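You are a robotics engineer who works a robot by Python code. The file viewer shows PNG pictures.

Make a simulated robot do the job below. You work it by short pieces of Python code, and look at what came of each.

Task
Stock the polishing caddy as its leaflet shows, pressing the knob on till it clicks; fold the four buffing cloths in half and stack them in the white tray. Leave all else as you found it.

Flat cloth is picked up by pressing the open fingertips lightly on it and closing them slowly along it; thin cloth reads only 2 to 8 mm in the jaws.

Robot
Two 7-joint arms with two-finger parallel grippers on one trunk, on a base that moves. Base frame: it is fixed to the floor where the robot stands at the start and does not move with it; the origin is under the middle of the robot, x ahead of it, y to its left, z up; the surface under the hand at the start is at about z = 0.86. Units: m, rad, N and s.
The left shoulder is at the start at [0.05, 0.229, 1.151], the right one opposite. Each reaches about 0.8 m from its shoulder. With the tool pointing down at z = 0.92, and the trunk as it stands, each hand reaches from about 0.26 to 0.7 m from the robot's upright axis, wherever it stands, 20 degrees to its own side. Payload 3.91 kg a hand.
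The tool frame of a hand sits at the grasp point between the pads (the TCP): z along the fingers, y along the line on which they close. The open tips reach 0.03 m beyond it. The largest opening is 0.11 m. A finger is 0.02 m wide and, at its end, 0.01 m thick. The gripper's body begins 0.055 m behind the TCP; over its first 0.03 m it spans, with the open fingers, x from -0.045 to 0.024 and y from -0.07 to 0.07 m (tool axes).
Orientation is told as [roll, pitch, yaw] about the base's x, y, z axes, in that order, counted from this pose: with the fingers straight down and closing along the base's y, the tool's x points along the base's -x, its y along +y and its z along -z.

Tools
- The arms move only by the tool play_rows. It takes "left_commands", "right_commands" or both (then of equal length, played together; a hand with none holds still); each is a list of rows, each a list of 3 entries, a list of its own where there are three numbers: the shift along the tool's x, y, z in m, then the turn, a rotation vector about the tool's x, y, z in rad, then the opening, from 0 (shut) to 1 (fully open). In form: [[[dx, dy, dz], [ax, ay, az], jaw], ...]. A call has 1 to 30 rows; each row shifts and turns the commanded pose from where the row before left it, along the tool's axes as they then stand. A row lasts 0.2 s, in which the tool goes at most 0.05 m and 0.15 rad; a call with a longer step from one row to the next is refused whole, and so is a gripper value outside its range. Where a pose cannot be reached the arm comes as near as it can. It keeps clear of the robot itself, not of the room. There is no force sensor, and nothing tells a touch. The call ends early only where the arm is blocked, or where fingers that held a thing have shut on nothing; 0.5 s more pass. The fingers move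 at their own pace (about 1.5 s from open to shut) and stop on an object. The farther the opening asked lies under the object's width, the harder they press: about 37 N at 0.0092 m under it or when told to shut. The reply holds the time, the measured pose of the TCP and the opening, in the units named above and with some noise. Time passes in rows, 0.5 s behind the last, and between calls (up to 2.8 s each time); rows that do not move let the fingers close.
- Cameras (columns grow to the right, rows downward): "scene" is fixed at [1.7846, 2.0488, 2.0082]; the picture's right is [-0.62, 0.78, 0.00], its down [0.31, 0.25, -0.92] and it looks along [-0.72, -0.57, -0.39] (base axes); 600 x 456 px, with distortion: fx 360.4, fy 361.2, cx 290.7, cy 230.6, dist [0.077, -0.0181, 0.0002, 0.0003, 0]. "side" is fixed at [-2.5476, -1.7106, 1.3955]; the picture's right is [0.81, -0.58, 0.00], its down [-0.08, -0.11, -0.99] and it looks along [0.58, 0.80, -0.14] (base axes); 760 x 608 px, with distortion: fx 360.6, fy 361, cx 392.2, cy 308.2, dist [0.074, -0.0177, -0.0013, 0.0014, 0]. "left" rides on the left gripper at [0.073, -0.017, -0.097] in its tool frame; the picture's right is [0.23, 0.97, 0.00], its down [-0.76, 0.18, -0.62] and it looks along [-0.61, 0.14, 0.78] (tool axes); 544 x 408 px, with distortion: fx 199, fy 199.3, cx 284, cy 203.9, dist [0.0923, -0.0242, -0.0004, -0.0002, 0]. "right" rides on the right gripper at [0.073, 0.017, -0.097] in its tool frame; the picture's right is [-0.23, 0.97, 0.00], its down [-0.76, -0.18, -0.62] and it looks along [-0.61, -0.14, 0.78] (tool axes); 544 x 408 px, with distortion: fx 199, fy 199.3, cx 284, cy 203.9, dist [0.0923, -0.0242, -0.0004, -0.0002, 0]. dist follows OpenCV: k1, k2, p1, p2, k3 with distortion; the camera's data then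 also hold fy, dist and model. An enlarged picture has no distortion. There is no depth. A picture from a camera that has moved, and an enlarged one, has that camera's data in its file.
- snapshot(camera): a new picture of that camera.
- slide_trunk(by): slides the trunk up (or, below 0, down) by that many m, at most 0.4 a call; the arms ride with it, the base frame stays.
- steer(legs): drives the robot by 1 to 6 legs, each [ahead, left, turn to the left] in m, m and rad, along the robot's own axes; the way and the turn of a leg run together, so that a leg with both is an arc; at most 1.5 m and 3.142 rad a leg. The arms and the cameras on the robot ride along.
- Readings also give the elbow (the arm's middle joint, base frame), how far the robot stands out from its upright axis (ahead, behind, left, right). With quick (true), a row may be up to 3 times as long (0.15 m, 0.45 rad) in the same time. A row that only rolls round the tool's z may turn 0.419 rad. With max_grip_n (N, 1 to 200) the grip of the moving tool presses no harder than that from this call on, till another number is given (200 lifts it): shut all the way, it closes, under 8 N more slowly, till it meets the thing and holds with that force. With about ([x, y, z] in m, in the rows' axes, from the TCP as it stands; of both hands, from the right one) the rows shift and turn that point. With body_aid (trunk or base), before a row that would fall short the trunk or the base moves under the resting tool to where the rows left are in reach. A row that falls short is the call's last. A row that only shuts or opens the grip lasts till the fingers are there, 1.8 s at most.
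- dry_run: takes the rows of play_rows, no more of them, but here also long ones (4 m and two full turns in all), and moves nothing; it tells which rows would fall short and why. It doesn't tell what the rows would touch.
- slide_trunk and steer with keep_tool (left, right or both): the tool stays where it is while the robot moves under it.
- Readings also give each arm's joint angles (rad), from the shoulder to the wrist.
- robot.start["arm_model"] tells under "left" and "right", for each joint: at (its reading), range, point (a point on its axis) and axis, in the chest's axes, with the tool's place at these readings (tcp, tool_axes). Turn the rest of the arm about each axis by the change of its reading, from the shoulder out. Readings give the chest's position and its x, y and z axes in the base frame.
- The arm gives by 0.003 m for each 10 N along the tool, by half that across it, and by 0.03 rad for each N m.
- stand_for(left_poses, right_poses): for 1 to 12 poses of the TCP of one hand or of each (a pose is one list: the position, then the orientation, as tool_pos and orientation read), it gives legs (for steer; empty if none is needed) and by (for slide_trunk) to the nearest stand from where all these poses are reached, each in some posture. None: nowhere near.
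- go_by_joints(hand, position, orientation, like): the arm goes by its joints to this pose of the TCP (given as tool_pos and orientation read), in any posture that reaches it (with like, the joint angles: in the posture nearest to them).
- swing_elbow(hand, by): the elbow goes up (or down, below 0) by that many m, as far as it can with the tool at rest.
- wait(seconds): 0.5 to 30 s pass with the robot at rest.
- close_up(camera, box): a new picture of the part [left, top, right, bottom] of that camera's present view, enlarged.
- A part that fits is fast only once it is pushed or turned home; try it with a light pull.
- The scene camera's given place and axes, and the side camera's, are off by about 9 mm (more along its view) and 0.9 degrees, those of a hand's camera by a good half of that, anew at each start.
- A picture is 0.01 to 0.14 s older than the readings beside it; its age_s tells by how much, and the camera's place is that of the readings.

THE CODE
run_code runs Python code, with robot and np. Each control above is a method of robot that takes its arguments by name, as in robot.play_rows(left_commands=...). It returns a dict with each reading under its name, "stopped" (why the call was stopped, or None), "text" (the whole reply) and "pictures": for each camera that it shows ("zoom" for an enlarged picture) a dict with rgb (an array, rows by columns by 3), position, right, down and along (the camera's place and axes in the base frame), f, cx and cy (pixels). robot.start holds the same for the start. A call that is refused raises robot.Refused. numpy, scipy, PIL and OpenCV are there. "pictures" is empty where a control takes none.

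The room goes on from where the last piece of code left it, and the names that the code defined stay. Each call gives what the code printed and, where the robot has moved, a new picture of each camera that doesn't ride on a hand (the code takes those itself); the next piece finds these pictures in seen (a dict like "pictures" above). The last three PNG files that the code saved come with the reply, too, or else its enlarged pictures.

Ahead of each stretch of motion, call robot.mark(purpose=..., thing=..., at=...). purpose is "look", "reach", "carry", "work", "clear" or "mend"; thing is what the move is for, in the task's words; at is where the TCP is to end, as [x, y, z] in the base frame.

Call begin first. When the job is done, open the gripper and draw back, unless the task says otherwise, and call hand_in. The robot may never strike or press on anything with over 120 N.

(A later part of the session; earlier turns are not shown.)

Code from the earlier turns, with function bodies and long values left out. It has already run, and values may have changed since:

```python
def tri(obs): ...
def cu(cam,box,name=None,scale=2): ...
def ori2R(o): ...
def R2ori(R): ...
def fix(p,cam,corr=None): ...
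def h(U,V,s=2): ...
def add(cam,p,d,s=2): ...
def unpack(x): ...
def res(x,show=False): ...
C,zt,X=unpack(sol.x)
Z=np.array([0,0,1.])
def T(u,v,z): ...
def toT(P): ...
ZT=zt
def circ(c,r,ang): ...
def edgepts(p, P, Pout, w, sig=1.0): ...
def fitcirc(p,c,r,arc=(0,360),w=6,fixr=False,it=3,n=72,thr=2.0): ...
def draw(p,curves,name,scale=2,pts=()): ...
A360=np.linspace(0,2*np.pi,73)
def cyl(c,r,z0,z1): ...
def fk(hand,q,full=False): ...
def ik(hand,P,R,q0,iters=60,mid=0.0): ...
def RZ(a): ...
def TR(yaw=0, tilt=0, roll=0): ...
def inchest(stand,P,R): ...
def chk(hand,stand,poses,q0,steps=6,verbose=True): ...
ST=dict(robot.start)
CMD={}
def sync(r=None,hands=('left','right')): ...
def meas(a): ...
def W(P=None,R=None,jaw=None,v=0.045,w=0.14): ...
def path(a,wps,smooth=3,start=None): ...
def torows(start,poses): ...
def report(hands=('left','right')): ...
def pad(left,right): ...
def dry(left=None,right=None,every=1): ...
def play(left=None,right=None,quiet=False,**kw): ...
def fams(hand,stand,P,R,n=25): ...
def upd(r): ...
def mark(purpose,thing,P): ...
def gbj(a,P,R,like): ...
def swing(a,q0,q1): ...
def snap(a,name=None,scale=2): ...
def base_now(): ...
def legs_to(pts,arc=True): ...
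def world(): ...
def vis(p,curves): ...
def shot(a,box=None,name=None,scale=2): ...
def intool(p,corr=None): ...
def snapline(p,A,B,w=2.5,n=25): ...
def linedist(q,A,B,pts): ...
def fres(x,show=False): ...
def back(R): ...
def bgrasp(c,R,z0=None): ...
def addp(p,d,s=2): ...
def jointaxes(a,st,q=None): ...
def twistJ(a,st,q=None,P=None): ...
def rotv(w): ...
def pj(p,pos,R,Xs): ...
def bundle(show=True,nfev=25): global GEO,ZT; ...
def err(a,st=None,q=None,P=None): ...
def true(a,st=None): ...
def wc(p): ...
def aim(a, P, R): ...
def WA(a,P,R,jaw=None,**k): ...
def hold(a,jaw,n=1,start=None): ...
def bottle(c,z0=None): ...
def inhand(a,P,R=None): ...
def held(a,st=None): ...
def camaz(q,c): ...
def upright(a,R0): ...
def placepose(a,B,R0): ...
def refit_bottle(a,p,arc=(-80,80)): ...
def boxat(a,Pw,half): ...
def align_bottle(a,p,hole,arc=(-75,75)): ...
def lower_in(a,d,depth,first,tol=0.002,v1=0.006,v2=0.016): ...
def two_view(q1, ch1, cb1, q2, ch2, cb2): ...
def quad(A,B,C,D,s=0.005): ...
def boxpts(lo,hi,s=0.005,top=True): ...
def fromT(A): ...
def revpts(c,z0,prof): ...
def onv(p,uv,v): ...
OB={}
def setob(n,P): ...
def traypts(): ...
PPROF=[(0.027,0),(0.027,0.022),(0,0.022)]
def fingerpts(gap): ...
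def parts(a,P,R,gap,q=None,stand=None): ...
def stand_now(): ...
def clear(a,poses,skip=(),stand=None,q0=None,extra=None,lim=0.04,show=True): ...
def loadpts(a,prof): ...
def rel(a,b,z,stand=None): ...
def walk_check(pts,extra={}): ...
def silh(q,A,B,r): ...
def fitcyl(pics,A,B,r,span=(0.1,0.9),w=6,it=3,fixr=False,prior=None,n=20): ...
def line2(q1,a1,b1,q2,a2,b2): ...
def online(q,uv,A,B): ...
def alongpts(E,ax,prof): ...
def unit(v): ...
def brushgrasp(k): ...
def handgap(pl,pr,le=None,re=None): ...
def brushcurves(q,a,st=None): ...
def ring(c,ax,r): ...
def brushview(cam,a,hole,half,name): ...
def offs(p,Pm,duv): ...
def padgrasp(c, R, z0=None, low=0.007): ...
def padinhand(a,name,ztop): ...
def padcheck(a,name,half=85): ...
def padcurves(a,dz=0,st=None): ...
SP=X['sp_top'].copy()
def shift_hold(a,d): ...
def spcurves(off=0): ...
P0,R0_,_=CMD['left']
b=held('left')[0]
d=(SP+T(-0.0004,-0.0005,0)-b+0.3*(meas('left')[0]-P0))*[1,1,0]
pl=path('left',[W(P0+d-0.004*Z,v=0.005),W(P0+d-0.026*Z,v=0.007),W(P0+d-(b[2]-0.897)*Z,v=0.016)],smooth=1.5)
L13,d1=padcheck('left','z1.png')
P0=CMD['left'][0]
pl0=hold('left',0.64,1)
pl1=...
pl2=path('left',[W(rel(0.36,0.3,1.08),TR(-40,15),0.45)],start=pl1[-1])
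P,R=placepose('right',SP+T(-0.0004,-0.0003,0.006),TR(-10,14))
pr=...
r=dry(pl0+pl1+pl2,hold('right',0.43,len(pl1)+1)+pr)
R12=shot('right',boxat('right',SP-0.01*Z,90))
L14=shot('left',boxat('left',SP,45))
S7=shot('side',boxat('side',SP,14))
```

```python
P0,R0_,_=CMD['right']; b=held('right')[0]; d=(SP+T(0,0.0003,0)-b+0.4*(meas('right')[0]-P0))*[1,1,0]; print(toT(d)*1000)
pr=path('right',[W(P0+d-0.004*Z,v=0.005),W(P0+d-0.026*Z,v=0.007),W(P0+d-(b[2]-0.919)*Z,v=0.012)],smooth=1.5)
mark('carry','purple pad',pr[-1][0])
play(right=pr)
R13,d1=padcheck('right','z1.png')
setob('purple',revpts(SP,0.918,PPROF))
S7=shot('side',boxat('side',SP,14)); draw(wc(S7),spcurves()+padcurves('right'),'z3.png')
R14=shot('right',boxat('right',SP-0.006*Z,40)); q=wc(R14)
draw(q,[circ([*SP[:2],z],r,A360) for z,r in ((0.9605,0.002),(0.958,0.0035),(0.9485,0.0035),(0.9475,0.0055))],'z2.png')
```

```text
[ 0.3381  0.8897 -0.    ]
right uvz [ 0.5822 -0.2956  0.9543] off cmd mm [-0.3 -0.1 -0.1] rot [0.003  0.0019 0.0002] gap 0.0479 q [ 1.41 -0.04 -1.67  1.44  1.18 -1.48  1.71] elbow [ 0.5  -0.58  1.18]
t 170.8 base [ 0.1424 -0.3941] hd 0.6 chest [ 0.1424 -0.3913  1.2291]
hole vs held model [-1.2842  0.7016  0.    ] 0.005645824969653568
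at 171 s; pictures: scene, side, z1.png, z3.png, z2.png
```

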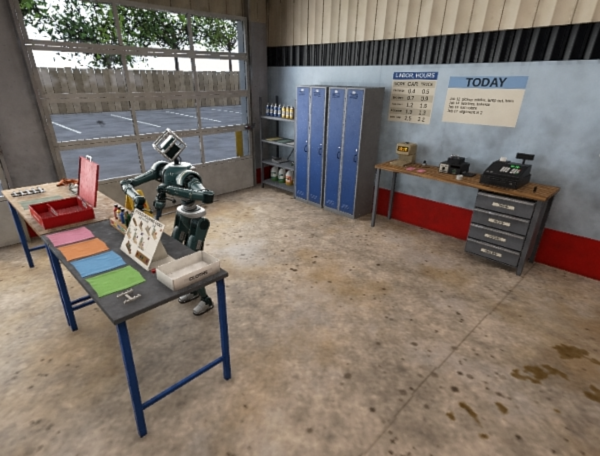

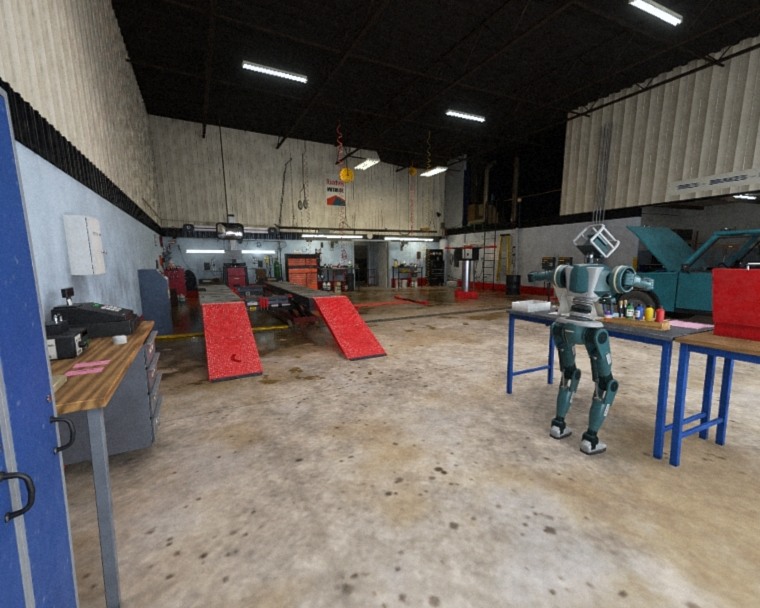

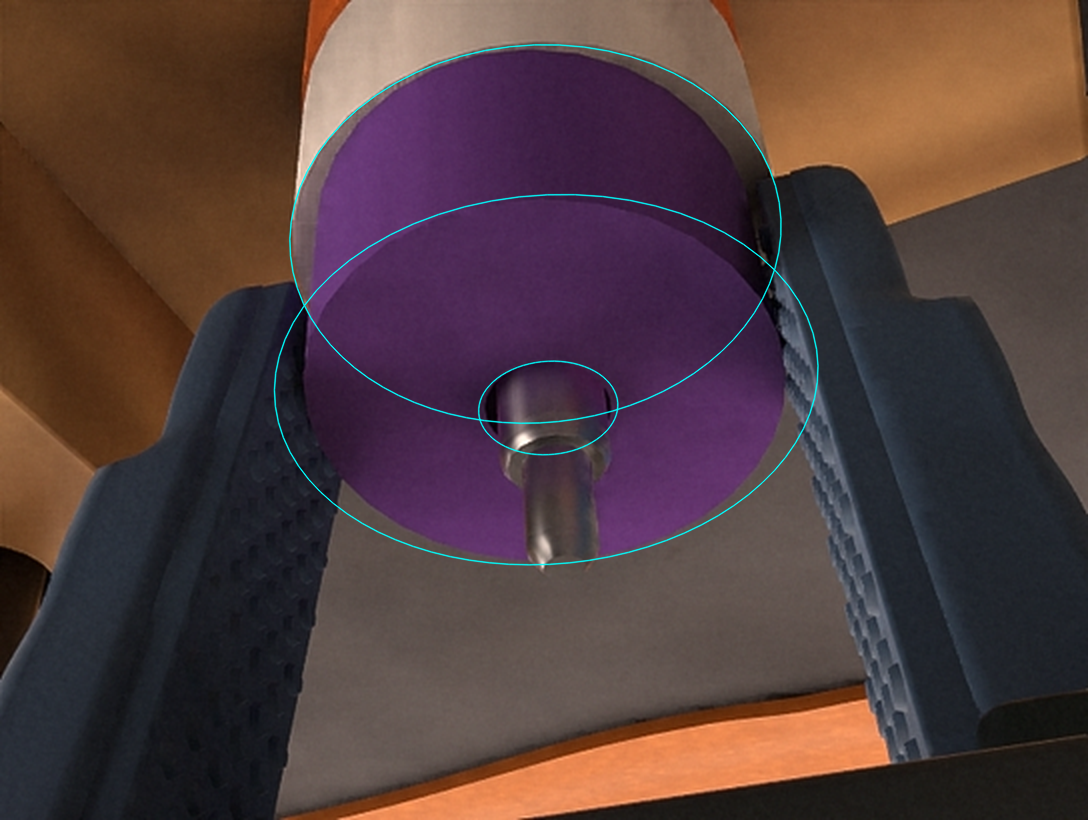

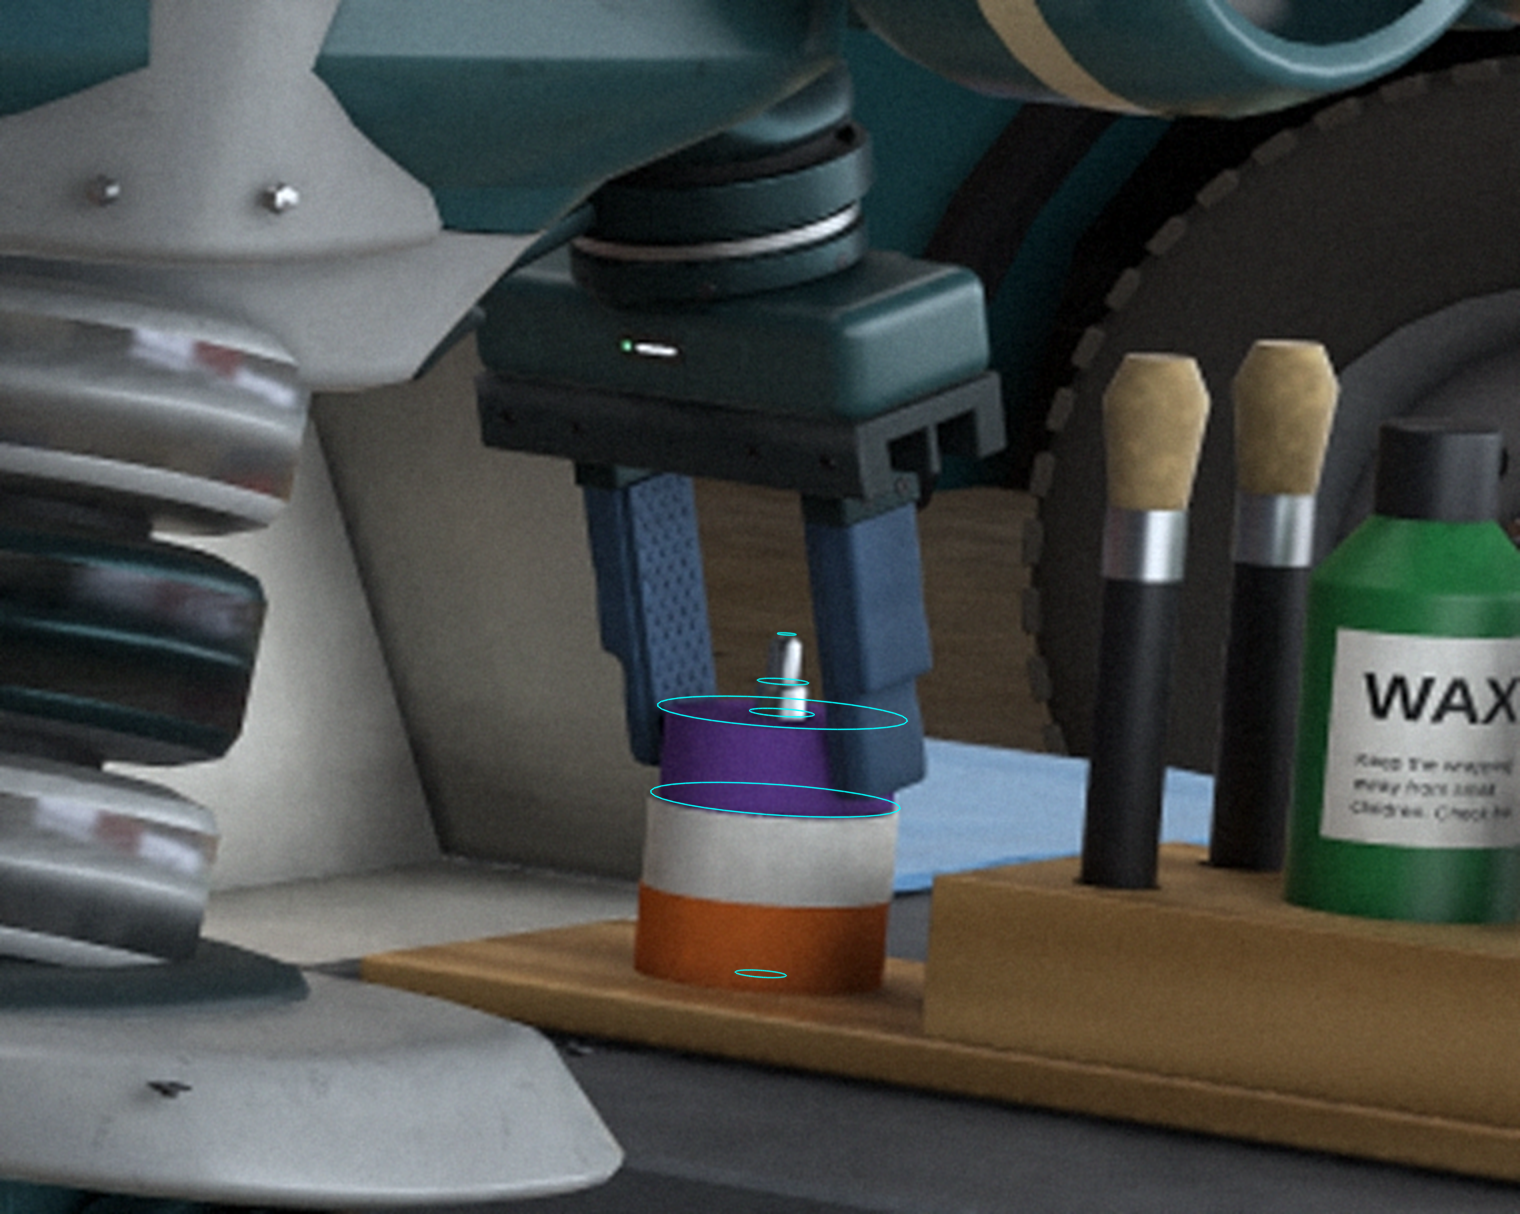

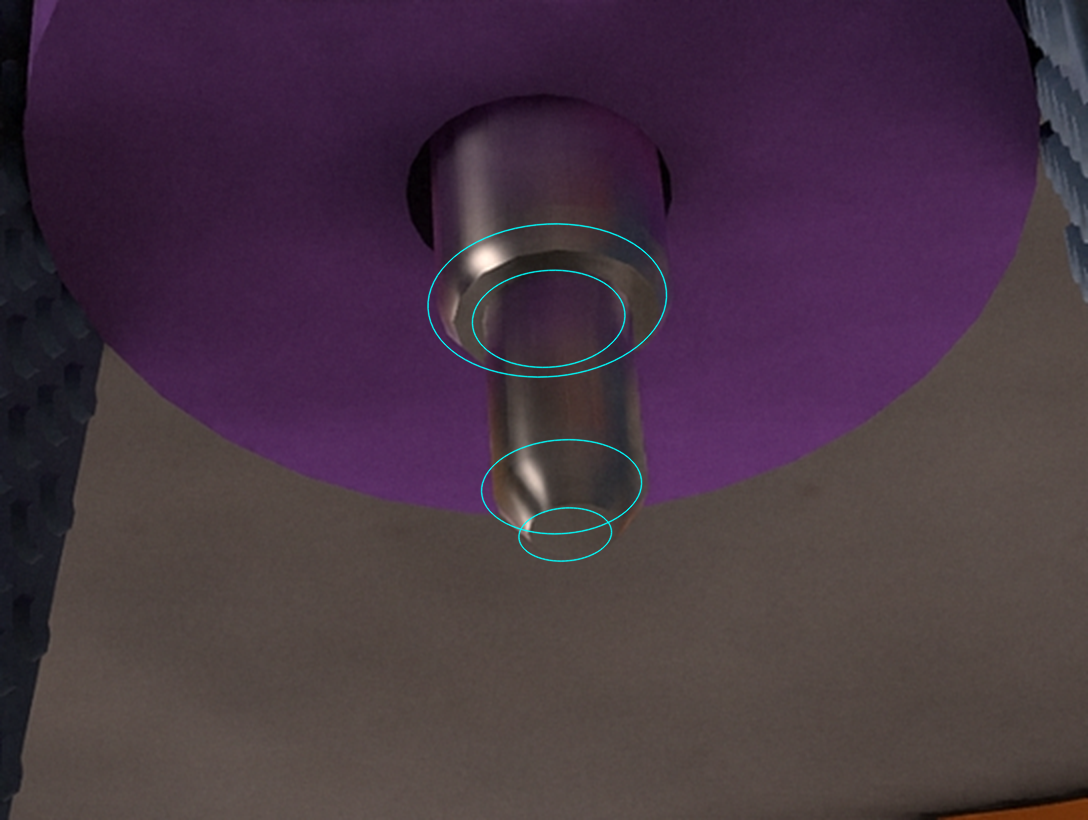

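```python
report()
```

```text
left uvz [ 0.5007 -0.089   1.0807] off cmd mm [ 0.9 -1.2  0.7] rot [ 0.001   0.0042 -0.0005] gap 0.0494 q [ 1.    1.42 -0.83  2.27  1.6  -1.5   0.11] elbow [0.25 0.14 1.21]
right uvz [ 0.5822 -0.2956  0.9543] off cmd mm [-0.3 -0.1 -0.1] rot [0.003  0.0019 0.0002] gap 0.0479 q [ 1.41 -0.04 -1.67  1.44  1.18 -1.48  1.71] elbow [ 0.5  -0.58  1.18]
t 170.8 base [ 0.1424 -0.3941] hd 0.6 chest [ 0.1424 -0.3913  1.2291]
at 171 s; pictures: none, as the robot has not moved
```

```python
p=shot('scene',None,'scene.png'); q=shot('side',None,'side.png',scale=1)
```

```text
at 171 s; pictures: scene.png, side.png
```

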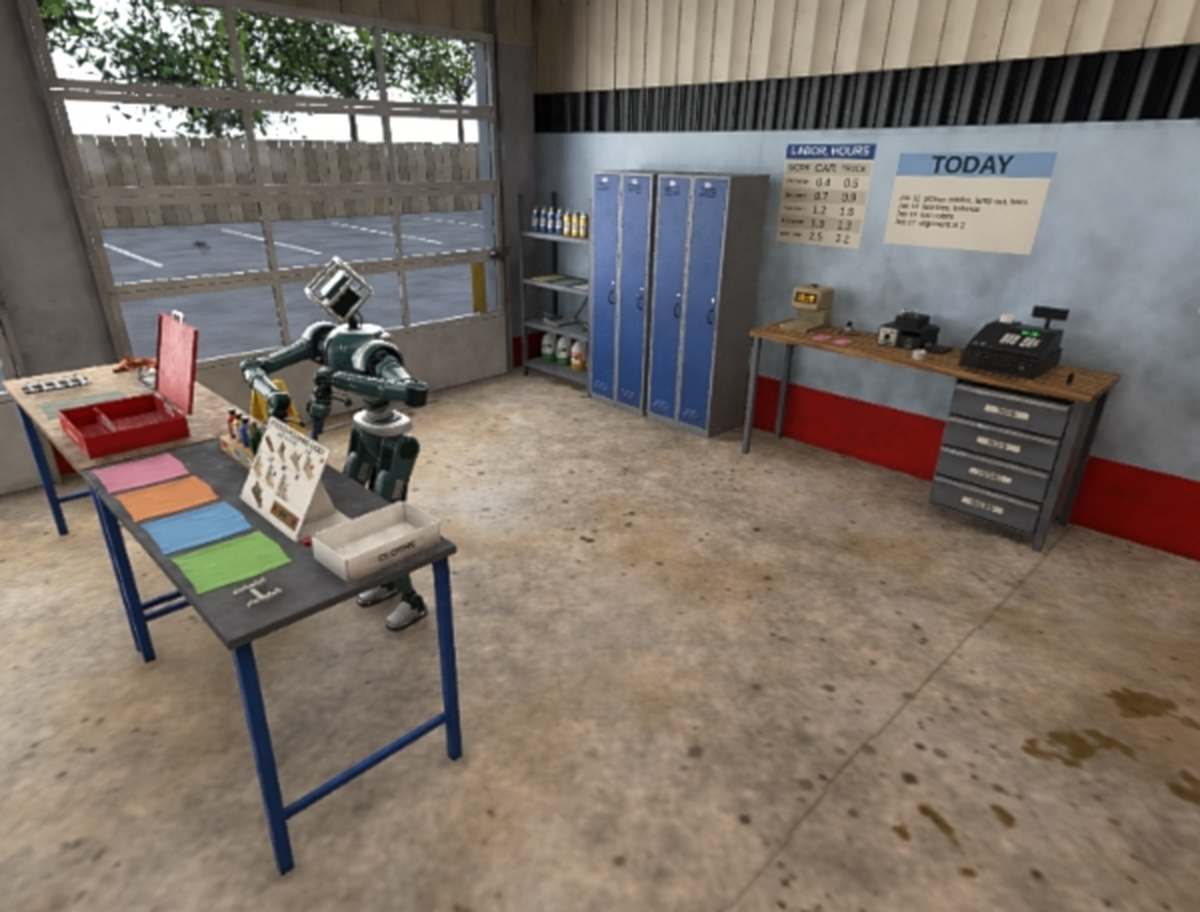

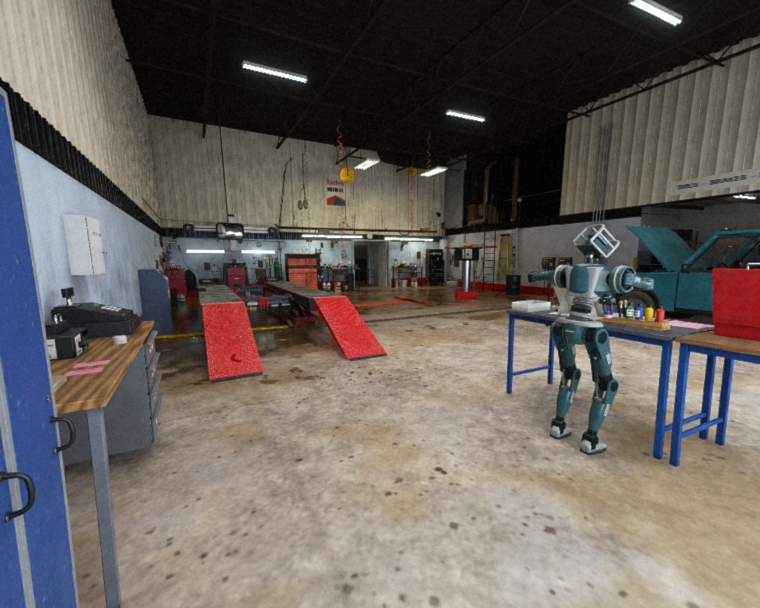

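```python
P0,R0,j0=CMD['right']
b=back(R0)
Rtr=TR(20,20)
ret=hold('right',0.64,1)
ret+=path('right',[W(P0+0.035*Z+0.012*b,v=0.025),W(P0+0.075*Z+0.05*b),W(rel(0.34,-0.2,1.10),Rtr)],start=ret[-1])
print(len(ret)); clear('right',ret[1:],skip=('pad_purple','purple'))
print(list(OB.keys()))
handgap(None,ret)
ql=np.array(ST['left_joint angles'])
for su,sv,hd,cz in [(1.31,0.45,180,1.229),(1.31,0.45,180,1.18),(1.25,0.62,-160,1.229),(1.25,0.70,-150,1.2)]:
    print('stand',su,sv,hd,cz)
    for tilt in (20,30):
        q=chk('left',(su,sv,hd,cz),[(T(0.80,0.27,0.97),TR(180,tilt)),(T(0.7378+0.01,0.2707,0.895),TR(180,tilt))],ql)
for su,sv,hd,cz in [(1.31,-0.1,180,1.229),(1.29,-0.1,180,1.2),(1.29,-0.15,170,1.2),(1.29,-0.25,160,1.2),(1.29,-0.25,160,1.15)]:
    print('stand',su,sv,hd,cz)
    for tilt in (20,30):
        q=chk('left',(su,sv,hd,cz),[(T(0.5895+0.01,-0.297,0.975),TR(180,tilt))],ql)
```

```text
14
right ik err 0.0000 margin 0.03 q [ 1.82  1.17 -1.61  2.49  1.49 -1.42  1.  ] | fingers-white 14mm@0, fingers-brush1 19mm@5, body-brush1 23mm@0, fingers-caddy 29mm@0, fingers-orange 33mm@0
['leaflet', 'tray', 'toolbox', 'caddy', 'blue', 'yellow', 'knob', 'red', 'green', 'rest', 'brush2', 'brush1', 'orange', 'white', 'purple']
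Traceback (most recent call last):
  File "code74", line 8, in <module>
    handgap(None,ret)
    ~~~~~~~^^^^^^^^^^
  File "code47", line 23, in handgap
    P,R,j=d[a][i]; qs[a]=ik(a,*inchest(s,P,R),qs[a],iters=12)[0]; pp[a]=parts(a,P,R,j*0.11,qs[a],s)
          ~^^^
KeyError: 'left'
at 171 s; pictures: none, as the robot has not moved
```

```python
ql=np.array(ST['left_joint angles'])
for su,sv,hd,cz in [(1.31,0.45,180,1.229),(1.31,0.45,180,1.18),(1.25,0.62,-160,1.229),(1.25,0.70,-150,1.2)]:
    print('stand',su,sv,hd,cz)
    for tilt in (20,30):
        q=chk('left',(su,sv,hd,cz),[(T(0.80,0.27,0.97),TR(180,tilt)),(T(0.7378+0.01,0.2707,0.895),TR(180,tilt))],ql)
for su,sv,hd,cz in [(1.31,-0.1,180,1.229),(1.31,-0.1,180,1.18),(1.31,-0.25,160,1.2),(1.31,-0.25,160,1.15)]:
    print('stand',su,sv,hd,cz)
    for tilt in (20,30):
        q=chk('left',(su,sv,hd,cz),[(T(0.5895+0.01,-0.297,0.975),TR(180,tilt))],ql)
print({k:v for k,v in ST.items() if 'stand' in k or 'out' in k})
```

```text
stand 1.31 0.45 180 1.229
left [0.8  0.27 0.97] err 0.0000 margin 0.55 [ 1.14  0.74 -1.27  1.82  0.97 -1.46  1.02] elbow [1.04 0.03 1.13]
left [0.748 0.271 0.895] err 0.0000 margin 0.77 [ 1.1   0.61 -1.37  1.49  0.92 -1.24  0.92] elbow [1.02 0.06 1.11]
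left [0.8  0.27 0.97] err 0.0000 margin 0.58 [ 1.02  0.78 -1.2   1.93  0.74 -1.41  1.08] elbow [1.06 0.02 1.11]
left [0.748 0.271 0.895] err 0.0000 margin 0.82 [ 0.99  0.65 -1.29  1.6   0.68 -1.19  1.  ] elbow [1.04 0.05 1.09]
stand 1.31 0.45 180 1.18
left [0.8  0.27 0.97] err 0.0000 margin 0.50 [ 1.28  0.76 -1.3   1.85  1.09 -1.51  1.04] elbow [1.03 0.02 1.12]
left [0.748 0.271 0.895] err 0.0000 margin 0.72 [ 1.24  0.65 -1.44  1.56  1.03 -1.29  0.95] elbow [1.01 0.05 1.1 ]
left [0.8  0.27 0.97] err 0.0000 margin 0.53 [ 1.16  0.8  -1.23  1.97  0.86 -1.48  1.09] elbow [1.05 0.01 1.1 ]
left [0.748 0.271 0.895] err 0.0000 margin 0.76 [ 1.12  0.69 -1.35  1.68  0.78 -1.25  1.03] elbow [1.03 0.04 1.08]
stand 1.25 0.62 -160 1.229
left [0.8  0.27 0.97] err 0.0000 margin 0.65 [ 1.12  0.71 -1.21  1.67  1.06 -1.36  0.54] elbow [1.13 0.13 1.13]
left [0.748 0.271 0.895] err 0.0000 margin 0.84 [ 1.09  0.53 -1.29  1.32  1.02 -1.17  0.43] elbow [1.09 0.17 1.11]
left [0.8  0.27 0.97] err 0.0000 margin 0.73 [ 1.    0.77 -1.13  1.78  0.9  -1.24  0.59] elbow [1.16 0.13 1.11]
left [0.748 0.271 0.895] err 0.0000 margin 0.96 [ 0.97  0.59 -1.19  1.44  0.84 -1.05  0.49] elbow [1.12 0.16 1.08]
stand 1.25 0.7 -150 1.2
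left [0.8  0.27 0.97] err 0.0000 margin 0.66 [ 1.25  0.53 -1.21  1.34  1.18 -1.35  0.22] elbow [1.16 0.22 1.12]
left [0.748 0.271 0.895] err 0.0000 margin 0.71 [ 1.21  0.3  -1.28  0.93  1.17 -1.16  0.07] elbow [1.11 0.27 1.1 ]
left [0.8  0.27 0.97] err 0.0000 margin 0.79 [ 1.14  0.6  -1.12  1.48  1.07 -1.21  0.26] elbow [1.19 0.22 1.1 ]
left [0.748 0.271 0.895] err 0.0000 margin 0.80 [ 1.1   0.4  -1.18  1.11  1.04 -1.03  0.13] elbow [1.14 0.26 1.07]
stand 1.31 -0.1 180 1.229
left [ 0.599 -0.297  0.975] err 0.0000 margin 0.46 [ 1.35  0.17 -1.16  0.5   1.04 -1.21  0.3 ] elbow [ 0.96 -0.36  1.17]
left [ 0.599 -0.297  0.975] err 0.0000 margin 0.72 [ 1.24  0.32 -1.12  0.84  0.87 -1.13  0.49] elbow [ 0.97 -0.41  1.14]
stand 1.31 -0.1 180 1.18
left [ 0.599 -0.297  0.975] err 0.0000 margin 0.53 [ 1.42  0.2  -1.18  0.57  1.08 -1.3   0.33] elbow [ 0.95 -0.37  1.14]
left [ 0.599 -0.297  0.975] err 0.0000 margin 0.74 [ 1.32  0.34 -1.13  0.89  0.92 -1.22  0.5 ] elbow [ 0.97 -0.42  1.11]
stand 1.31 -0.25 160 1.2
left [ 0.599 -0.297  0.975] err 0.0000 margin 0.59 [ 1.3   0.57 -1.19  1.08  1.01 -1.42  0.81] elbow [ 0.89 -0.5   1.13]
left [ 0.599 -0.297  0.975] err 0.0000 margin 0.65 [ 1.21  0.62 -1.14  1.26  0.81 -1.35  0.93] elbow [ 0.89 -0.52  1.11]
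stand 1.31 -0.25 160 1.15
left [ 0.599 -0.297  0.975] err 0.0000 margin 0.52 [ 1.41  0.58 -1.24  1.1   1.08 -1.48  0.81] elbow [ 0.88 -0.5   1.11]
left [ 0.599 -0.297  0.975] err 0.0000 margin 0.58 [ 1.32  0.64 -1.17  1.28  0.89 -1.42  0.92] elbow [ 0.89 -0.52  1.09]
{'stands out': [0.47, 0.3, 0.6, 0.3], "left joints allow a turn about the tool's z of": [2.967, -2.793], "right joints allow a turn about the tool's z of": [1.92, -4.712]}
at 171 s; pictures: none, as the robot has not moved
```

```python
P0,R0,j0=CMD['right']
b=back(R0)
Ptr=rel(0.36,-0.16,1.10); Rtr=TR(45,10)
ret=hold('right',0.64,1)
ret+=path('right',[W(P0+0.035*Z+0.012*b,v=0.025),W(P0+0.085*Z+0.055*b),W(Ptr,Rtr)],start=ret[-1])
print(len(ret)); clear('right',ret[1:],skip=('purple',))
handgap(hold('left',CMD['left'][2],1),ret)
r=dry(right=ret)
if 'every row is in reach' in r['text']:
    mark('clear','purple pad',Ptr)
    play(right=ret)
    q=shot('side',boxat('side',T(0.59,-0.40,0.95),45),'side.png')
    pl=shot('left',None,'l.png'); pr=shot('right',None,'r.png')
```

```text
14
right ik err 0.0000 margin 0.25 q [ 1.78  0.94 -1.58  2.26  1.68 -1.47  0.55] | fingers-brush1 14mm@5, fingers-white 14mm@0, body-brush1 23mm@0, fingers-caddy 29mm@0, fingers-orange 33mm@0, fingers-green 38mm@7
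hands apart (np.float64(0.09889186552825878), 4, 'body', 'body')
DRY 14 every row is in reach
right uvz [ 0.5038 -0.5475  1.0996] off cmd mm [-0.1  0.3 -0.4] rot [ 0.001  -0.001   0.0015] gap 0.0708 q [ 1.58  0.93 -1.36  2.26  1.62 -1.59  0.56] elbow [ 0.4  -0.86  1.23]
t 174.4 base [ 0.1424 -0.3941] hd 0.6 chest [ 0.1426 -0.3913  1.2278]
at 174 s; pictures: scene, side, side.png, l.png, r.png
```

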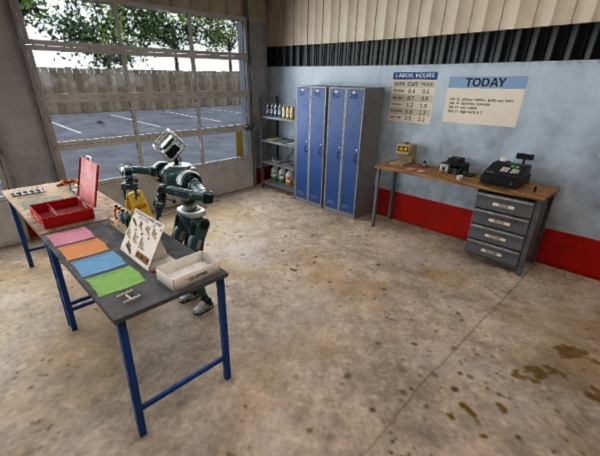

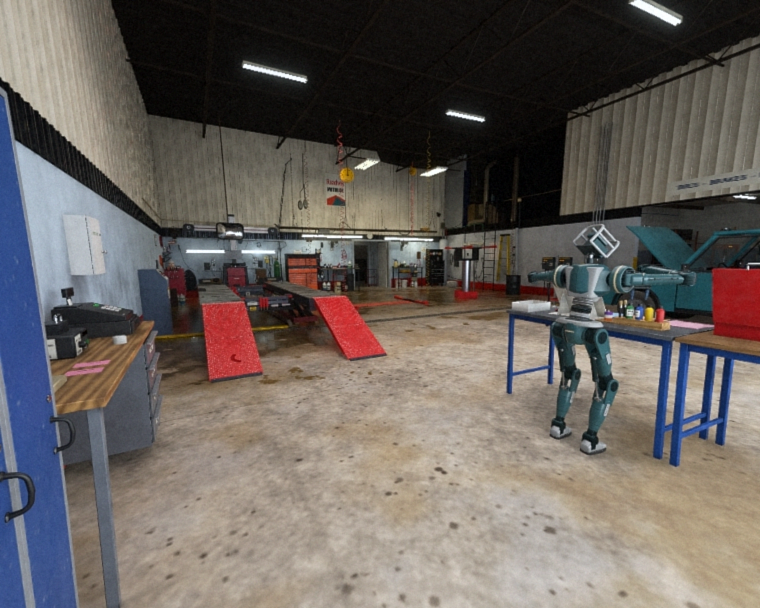

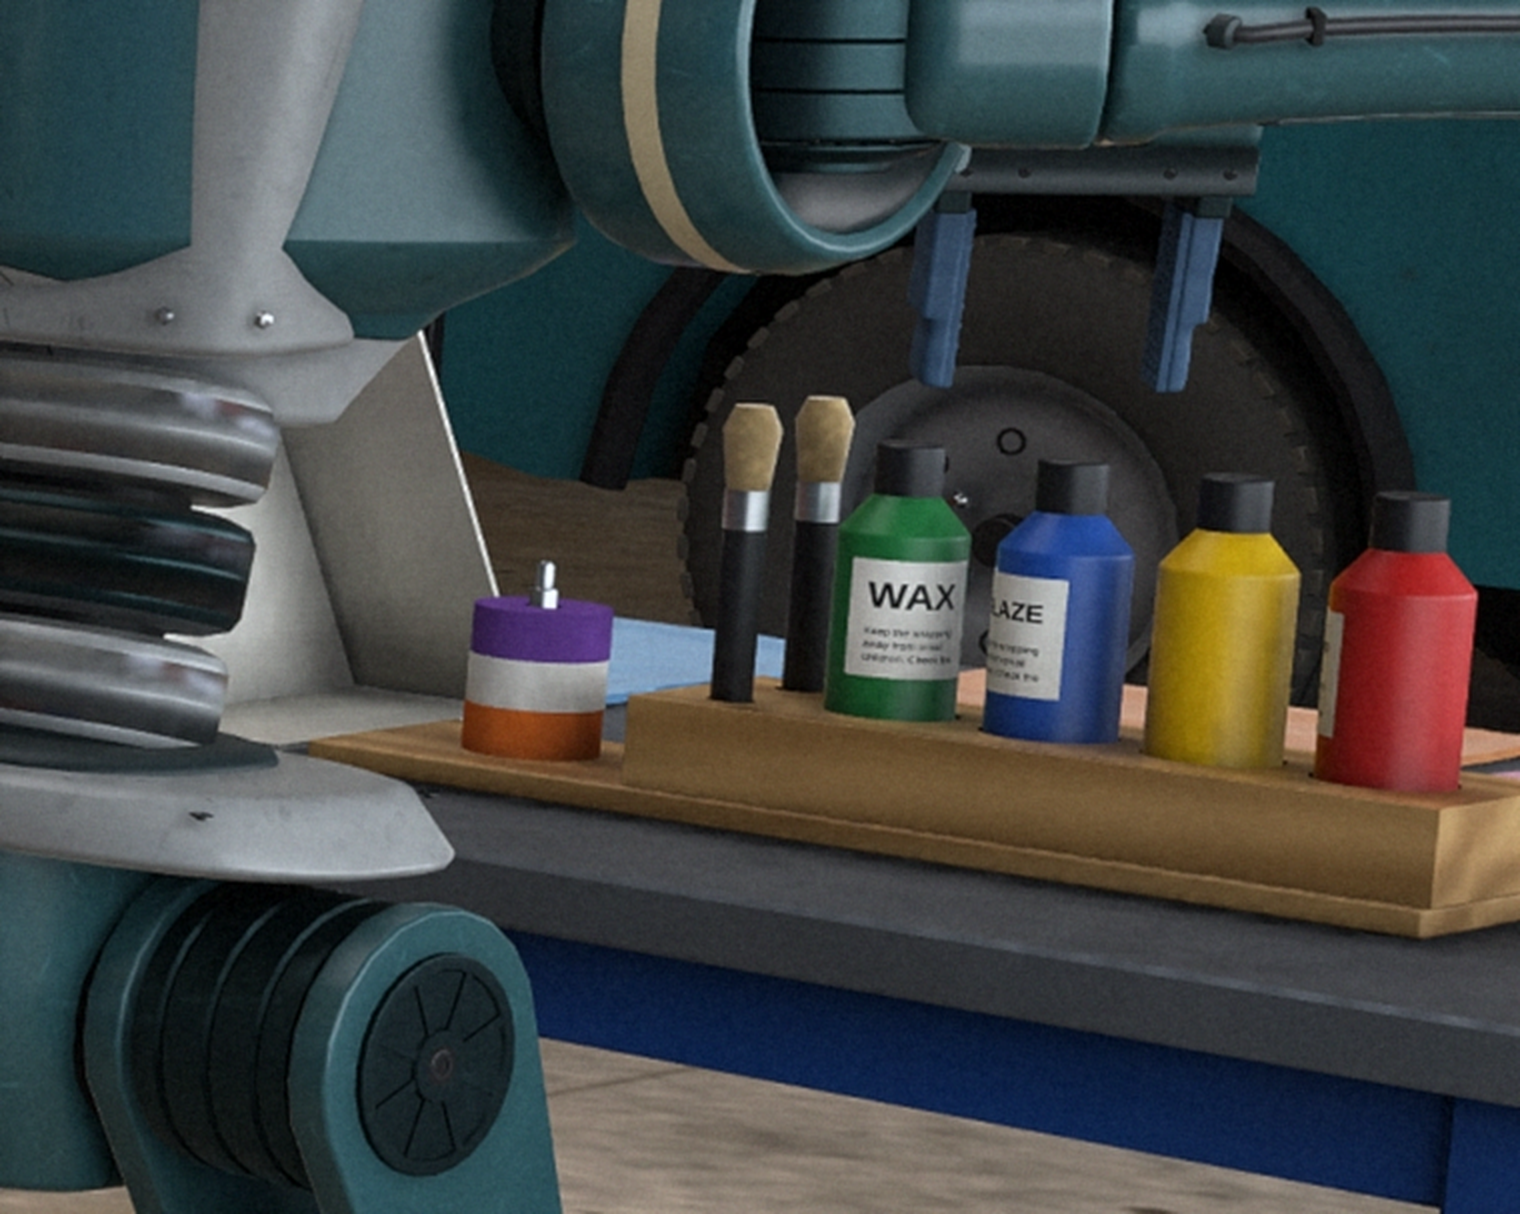

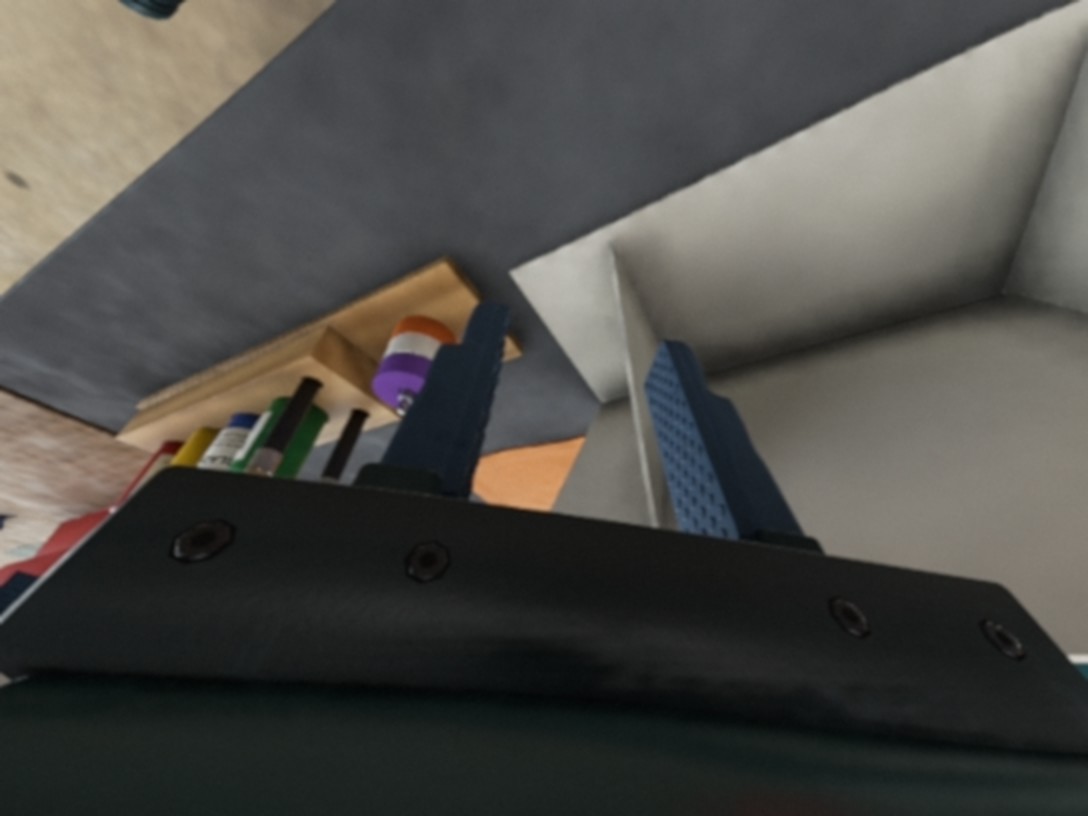

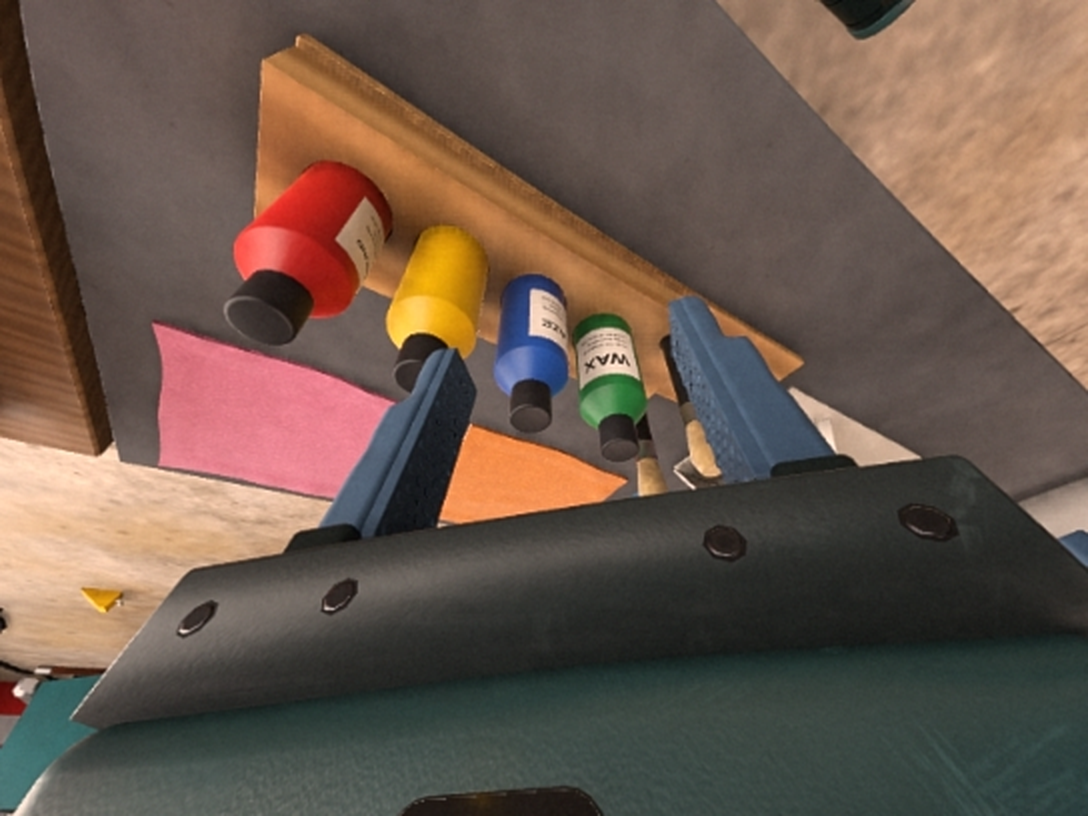

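```python
route=[(0.07,0.55,0),(0.42,0.95,-55),(1.10,0.95,-125),(1.39,0.42,-180)]
legs=walk_check(route)
ql=np.array(ST['left_joint angles'])
q=chk('left',(1.39,0.42,180,1.229),[(T(0.85,0.27,1.0),TR(180,30)),(T(0.7378+0.01,0.2707,0.895),TR(180,30))],ql)
```

```text
legs [[-0.068, 0.942, -0.01], [0.131, 0.537, -0.96], [0.0, 0.724, -1.222], [-0.013, 0.628, -0.96]] axis-table 0.26 axis-leg 0.30
left body-leaflet 70mm@0, fingers-leaflet 90mm@0
right fingers-brush1 42mm@2, fingers-blue 57mm@0, fingers-green 60mm@1, fingers-yellow 83mm@0, fingers-brush2 86mm@2
left [0.85 0.27 1.  ] err 0.0000 margin 0.56 [ 1.16  0.66 -1.25  1.81  0.81 -1.45  1.08] elbow [1.1  0.02 1.13]
left [0.748 0.271 0.895] err 0.0000 margin 0.81 [ 1.11  0.41 -1.32  1.17  0.77 -1.08  0.85] elbow [1.08 0.09 1.1 ]
at 174 s; pictures: none, as the robot has not moved
```

```python
route=[(0.07,0.56,0),(0.40,0.97,-55),(1.18,0.96,-125),(1.40,0.42,-180)]
legs=walk_check(route)
```

```text
legs [[-0.068, 0.952, -0.01], [0.107, 0.536, -0.96], [0.011, 0.831, -1.222], [0.056, 0.603, -0.96]] axis-table 0.27 axis-leg 0.33
left body-leaflet 70mm@0, fingers-leaflet 90mm@0
right fingers-brush1 42mm@2, fingers-blue 57mm@0, fingers-green 60mm@1, fingers-yellow 83mm@0, fingers-brush2 86mm@2
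at 174 s; pictures: none, as the robot has not moved
```

```python
mark('reach','red knob',T(0.748,0.271,0.895))
r=upd(robot.steer(legs=legs)); report()
pl=shot('left',None,'l.png'); pr=shot('right',None,'r.png')
```

```text
left uvz [1.0714 0.1212 1.0802] off cmd mm [0. 0. 0.] rot [0. 0. 0.] gap 0.0494 q [ 1.01  1.42 -0.83  2.27  1.6  -1.5   0.11] elbow [ 1.33 -0.1   1.21]
right uvz [1.0559 0.5797 1.0997] off cmd mm [0. 0. 0.] rot [0. 0. 0.] gap 0.0708 q [ 1.58  0.93 -1.36  2.26  1.62 -1.59  0.56] elbow [1.15 0.89 1.24]
t 200.3 base [1.4224 0.433 ] hd 182.3 chest [1.4208 0.433  1.2279]
at 200 s; pictures: scene, side, l.png, r.png
```

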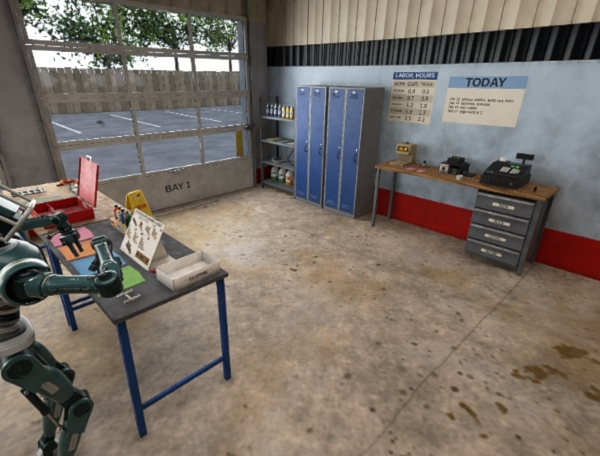

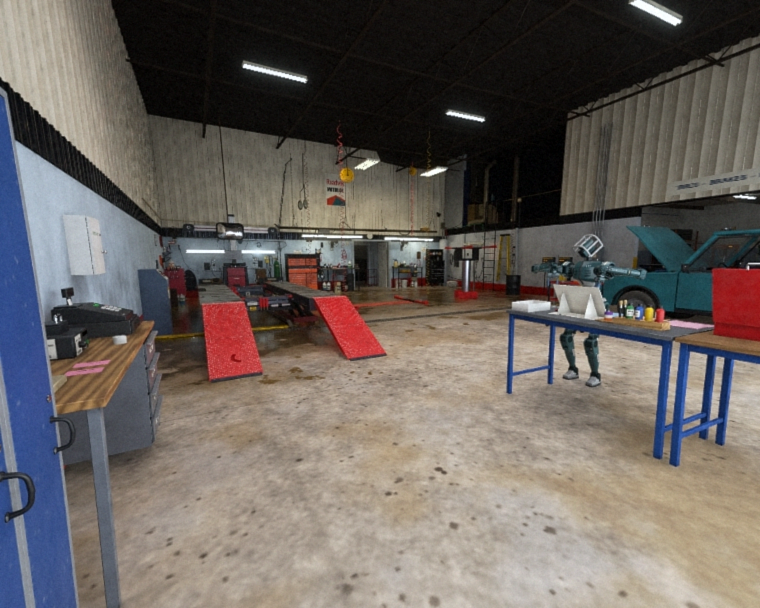

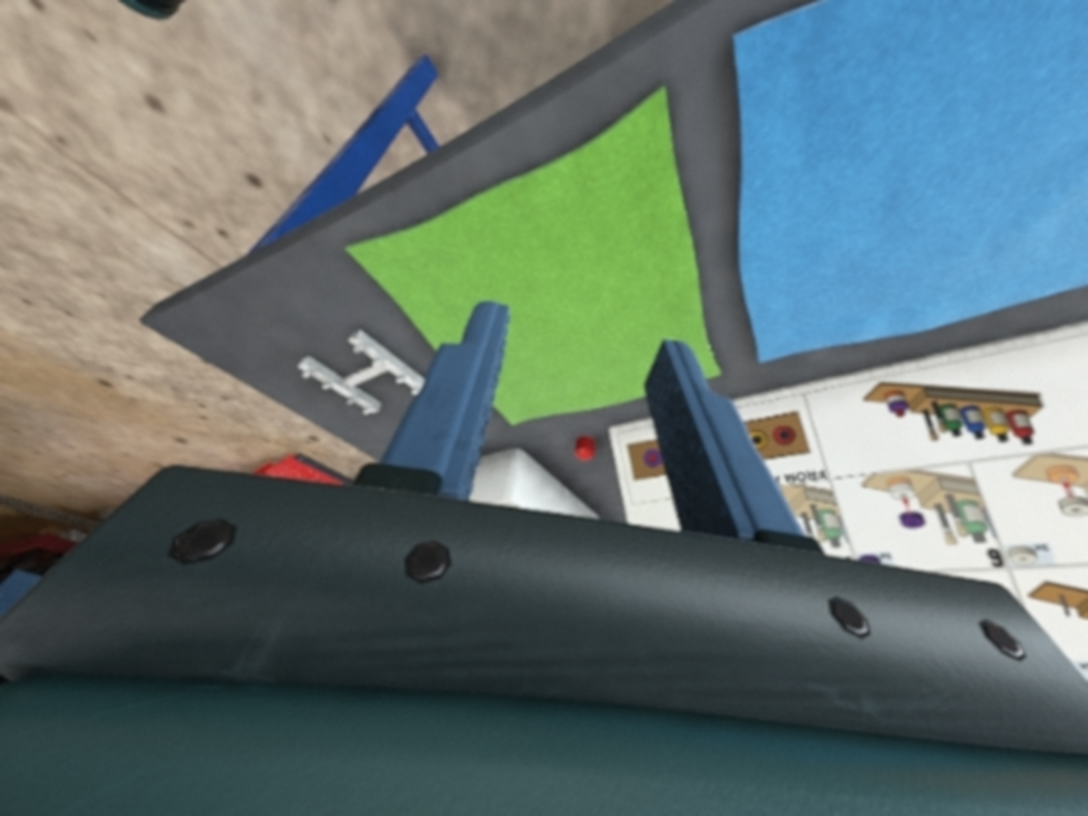

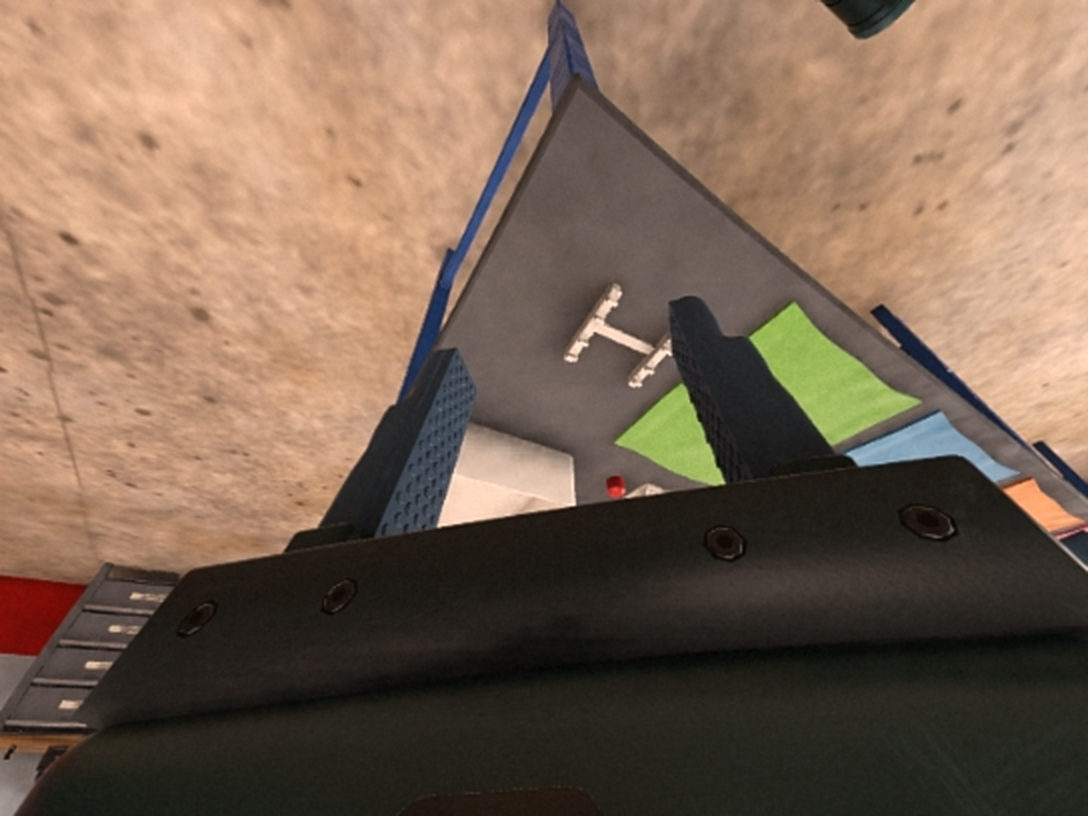

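```python
K0=np.array(X['knob']); print(toT(K0))
ql_=shot('left',boxat('left',K0,40)); qr_=shot('right',boxat('right',K0,40))
s=stand_now()
q=chk('left',s,[(T(0.85,0.27,1.0),TR(180,30)),(T(0.7378+0.01,0.2707,0.895),TR(180,30))],ST['left_joint angles'])
```

```text
[0.7378 0.2707 0.882 ]
left [0.85 0.27 1.  ] err 0.0000 margin 0.61 [ 1.18  0.58 -1.23  1.65  0.83 -1.4   0.96] elbow [1.13 0.04 1.13]
left [0.748 0.271 0.895] err 0.0000 margin 0.67 [ 1.14  0.27 -1.28  0.9   0.83 -1.01  0.68] elbow [1.1  0.13 1.11]
at 200 s; pictures: 312_zoom.png, 314_zoom.png
```

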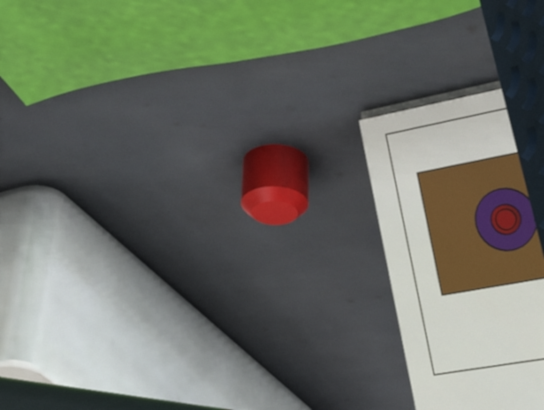

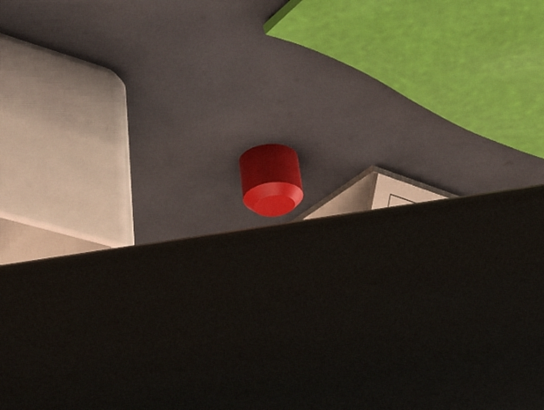

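```python
Rk=TR(180,30)
def knobgrasp(c,R,tipz=0.0075,off=0.004):
    tip=np.array([c[0],c[1],ZT+tipz])-off*back(R)
    return tip-0.03*R[:,2]
Pg=knobgrasp(K0,Rk); print(toT(Pg))
Ppre=Pg-0.05*Rk[:,2]
pth=path('left',[WA('left',Pg-0.11*Rk[:,2]+0.01*Z,Rk,0.40),WA('left',Ppre,Rk,0.40,v=0.03)])
full=pth+path('left',[W(Pg,Rk,v=0.02)],start=pth[-1])
print(len(pth)); clear('left',full)
r=dry(left=full)
if 'every row is in reach' in r['text']:
    mark('reach','red knob',Pg)
    play(left=pth)
    k1=shot('left',boxat('left',K0-0.01*Z,40))
    draw(wc(k1),cyl(K0,0.013,ZT,ZT+0.017),'k1.png')
```

```text
[0.7488 0.2707 0.8935]
13
left ik err 0.0000 margin 0.26 q [ 1.12  0.27 -1.24  0.91  0.79 -1.02  0.66] | fingers-table 2mm@18, fingers-knob 6mm@18, fingers-leaflet 9mm@18, body-tray 24mm@18
DRY 19 every row is in reach
left uvz [0.7739 0.272  0.9397] off cmd mm [-0.3 -0.2  0.2] rot [-0.0002  0.0013 -0.0033] gap 0.0444 q [ 1.08  0.36 -1.1   1.18  0.72 -1.21  0.7 ] elbow [1.12 0.1  1.1 ]
t 203.2 base [1.4224 0.4333] hd 182.3 chest [1.4211 0.4339 1.229 ]
at 203 s; pictures: scene, side, k1.png
```

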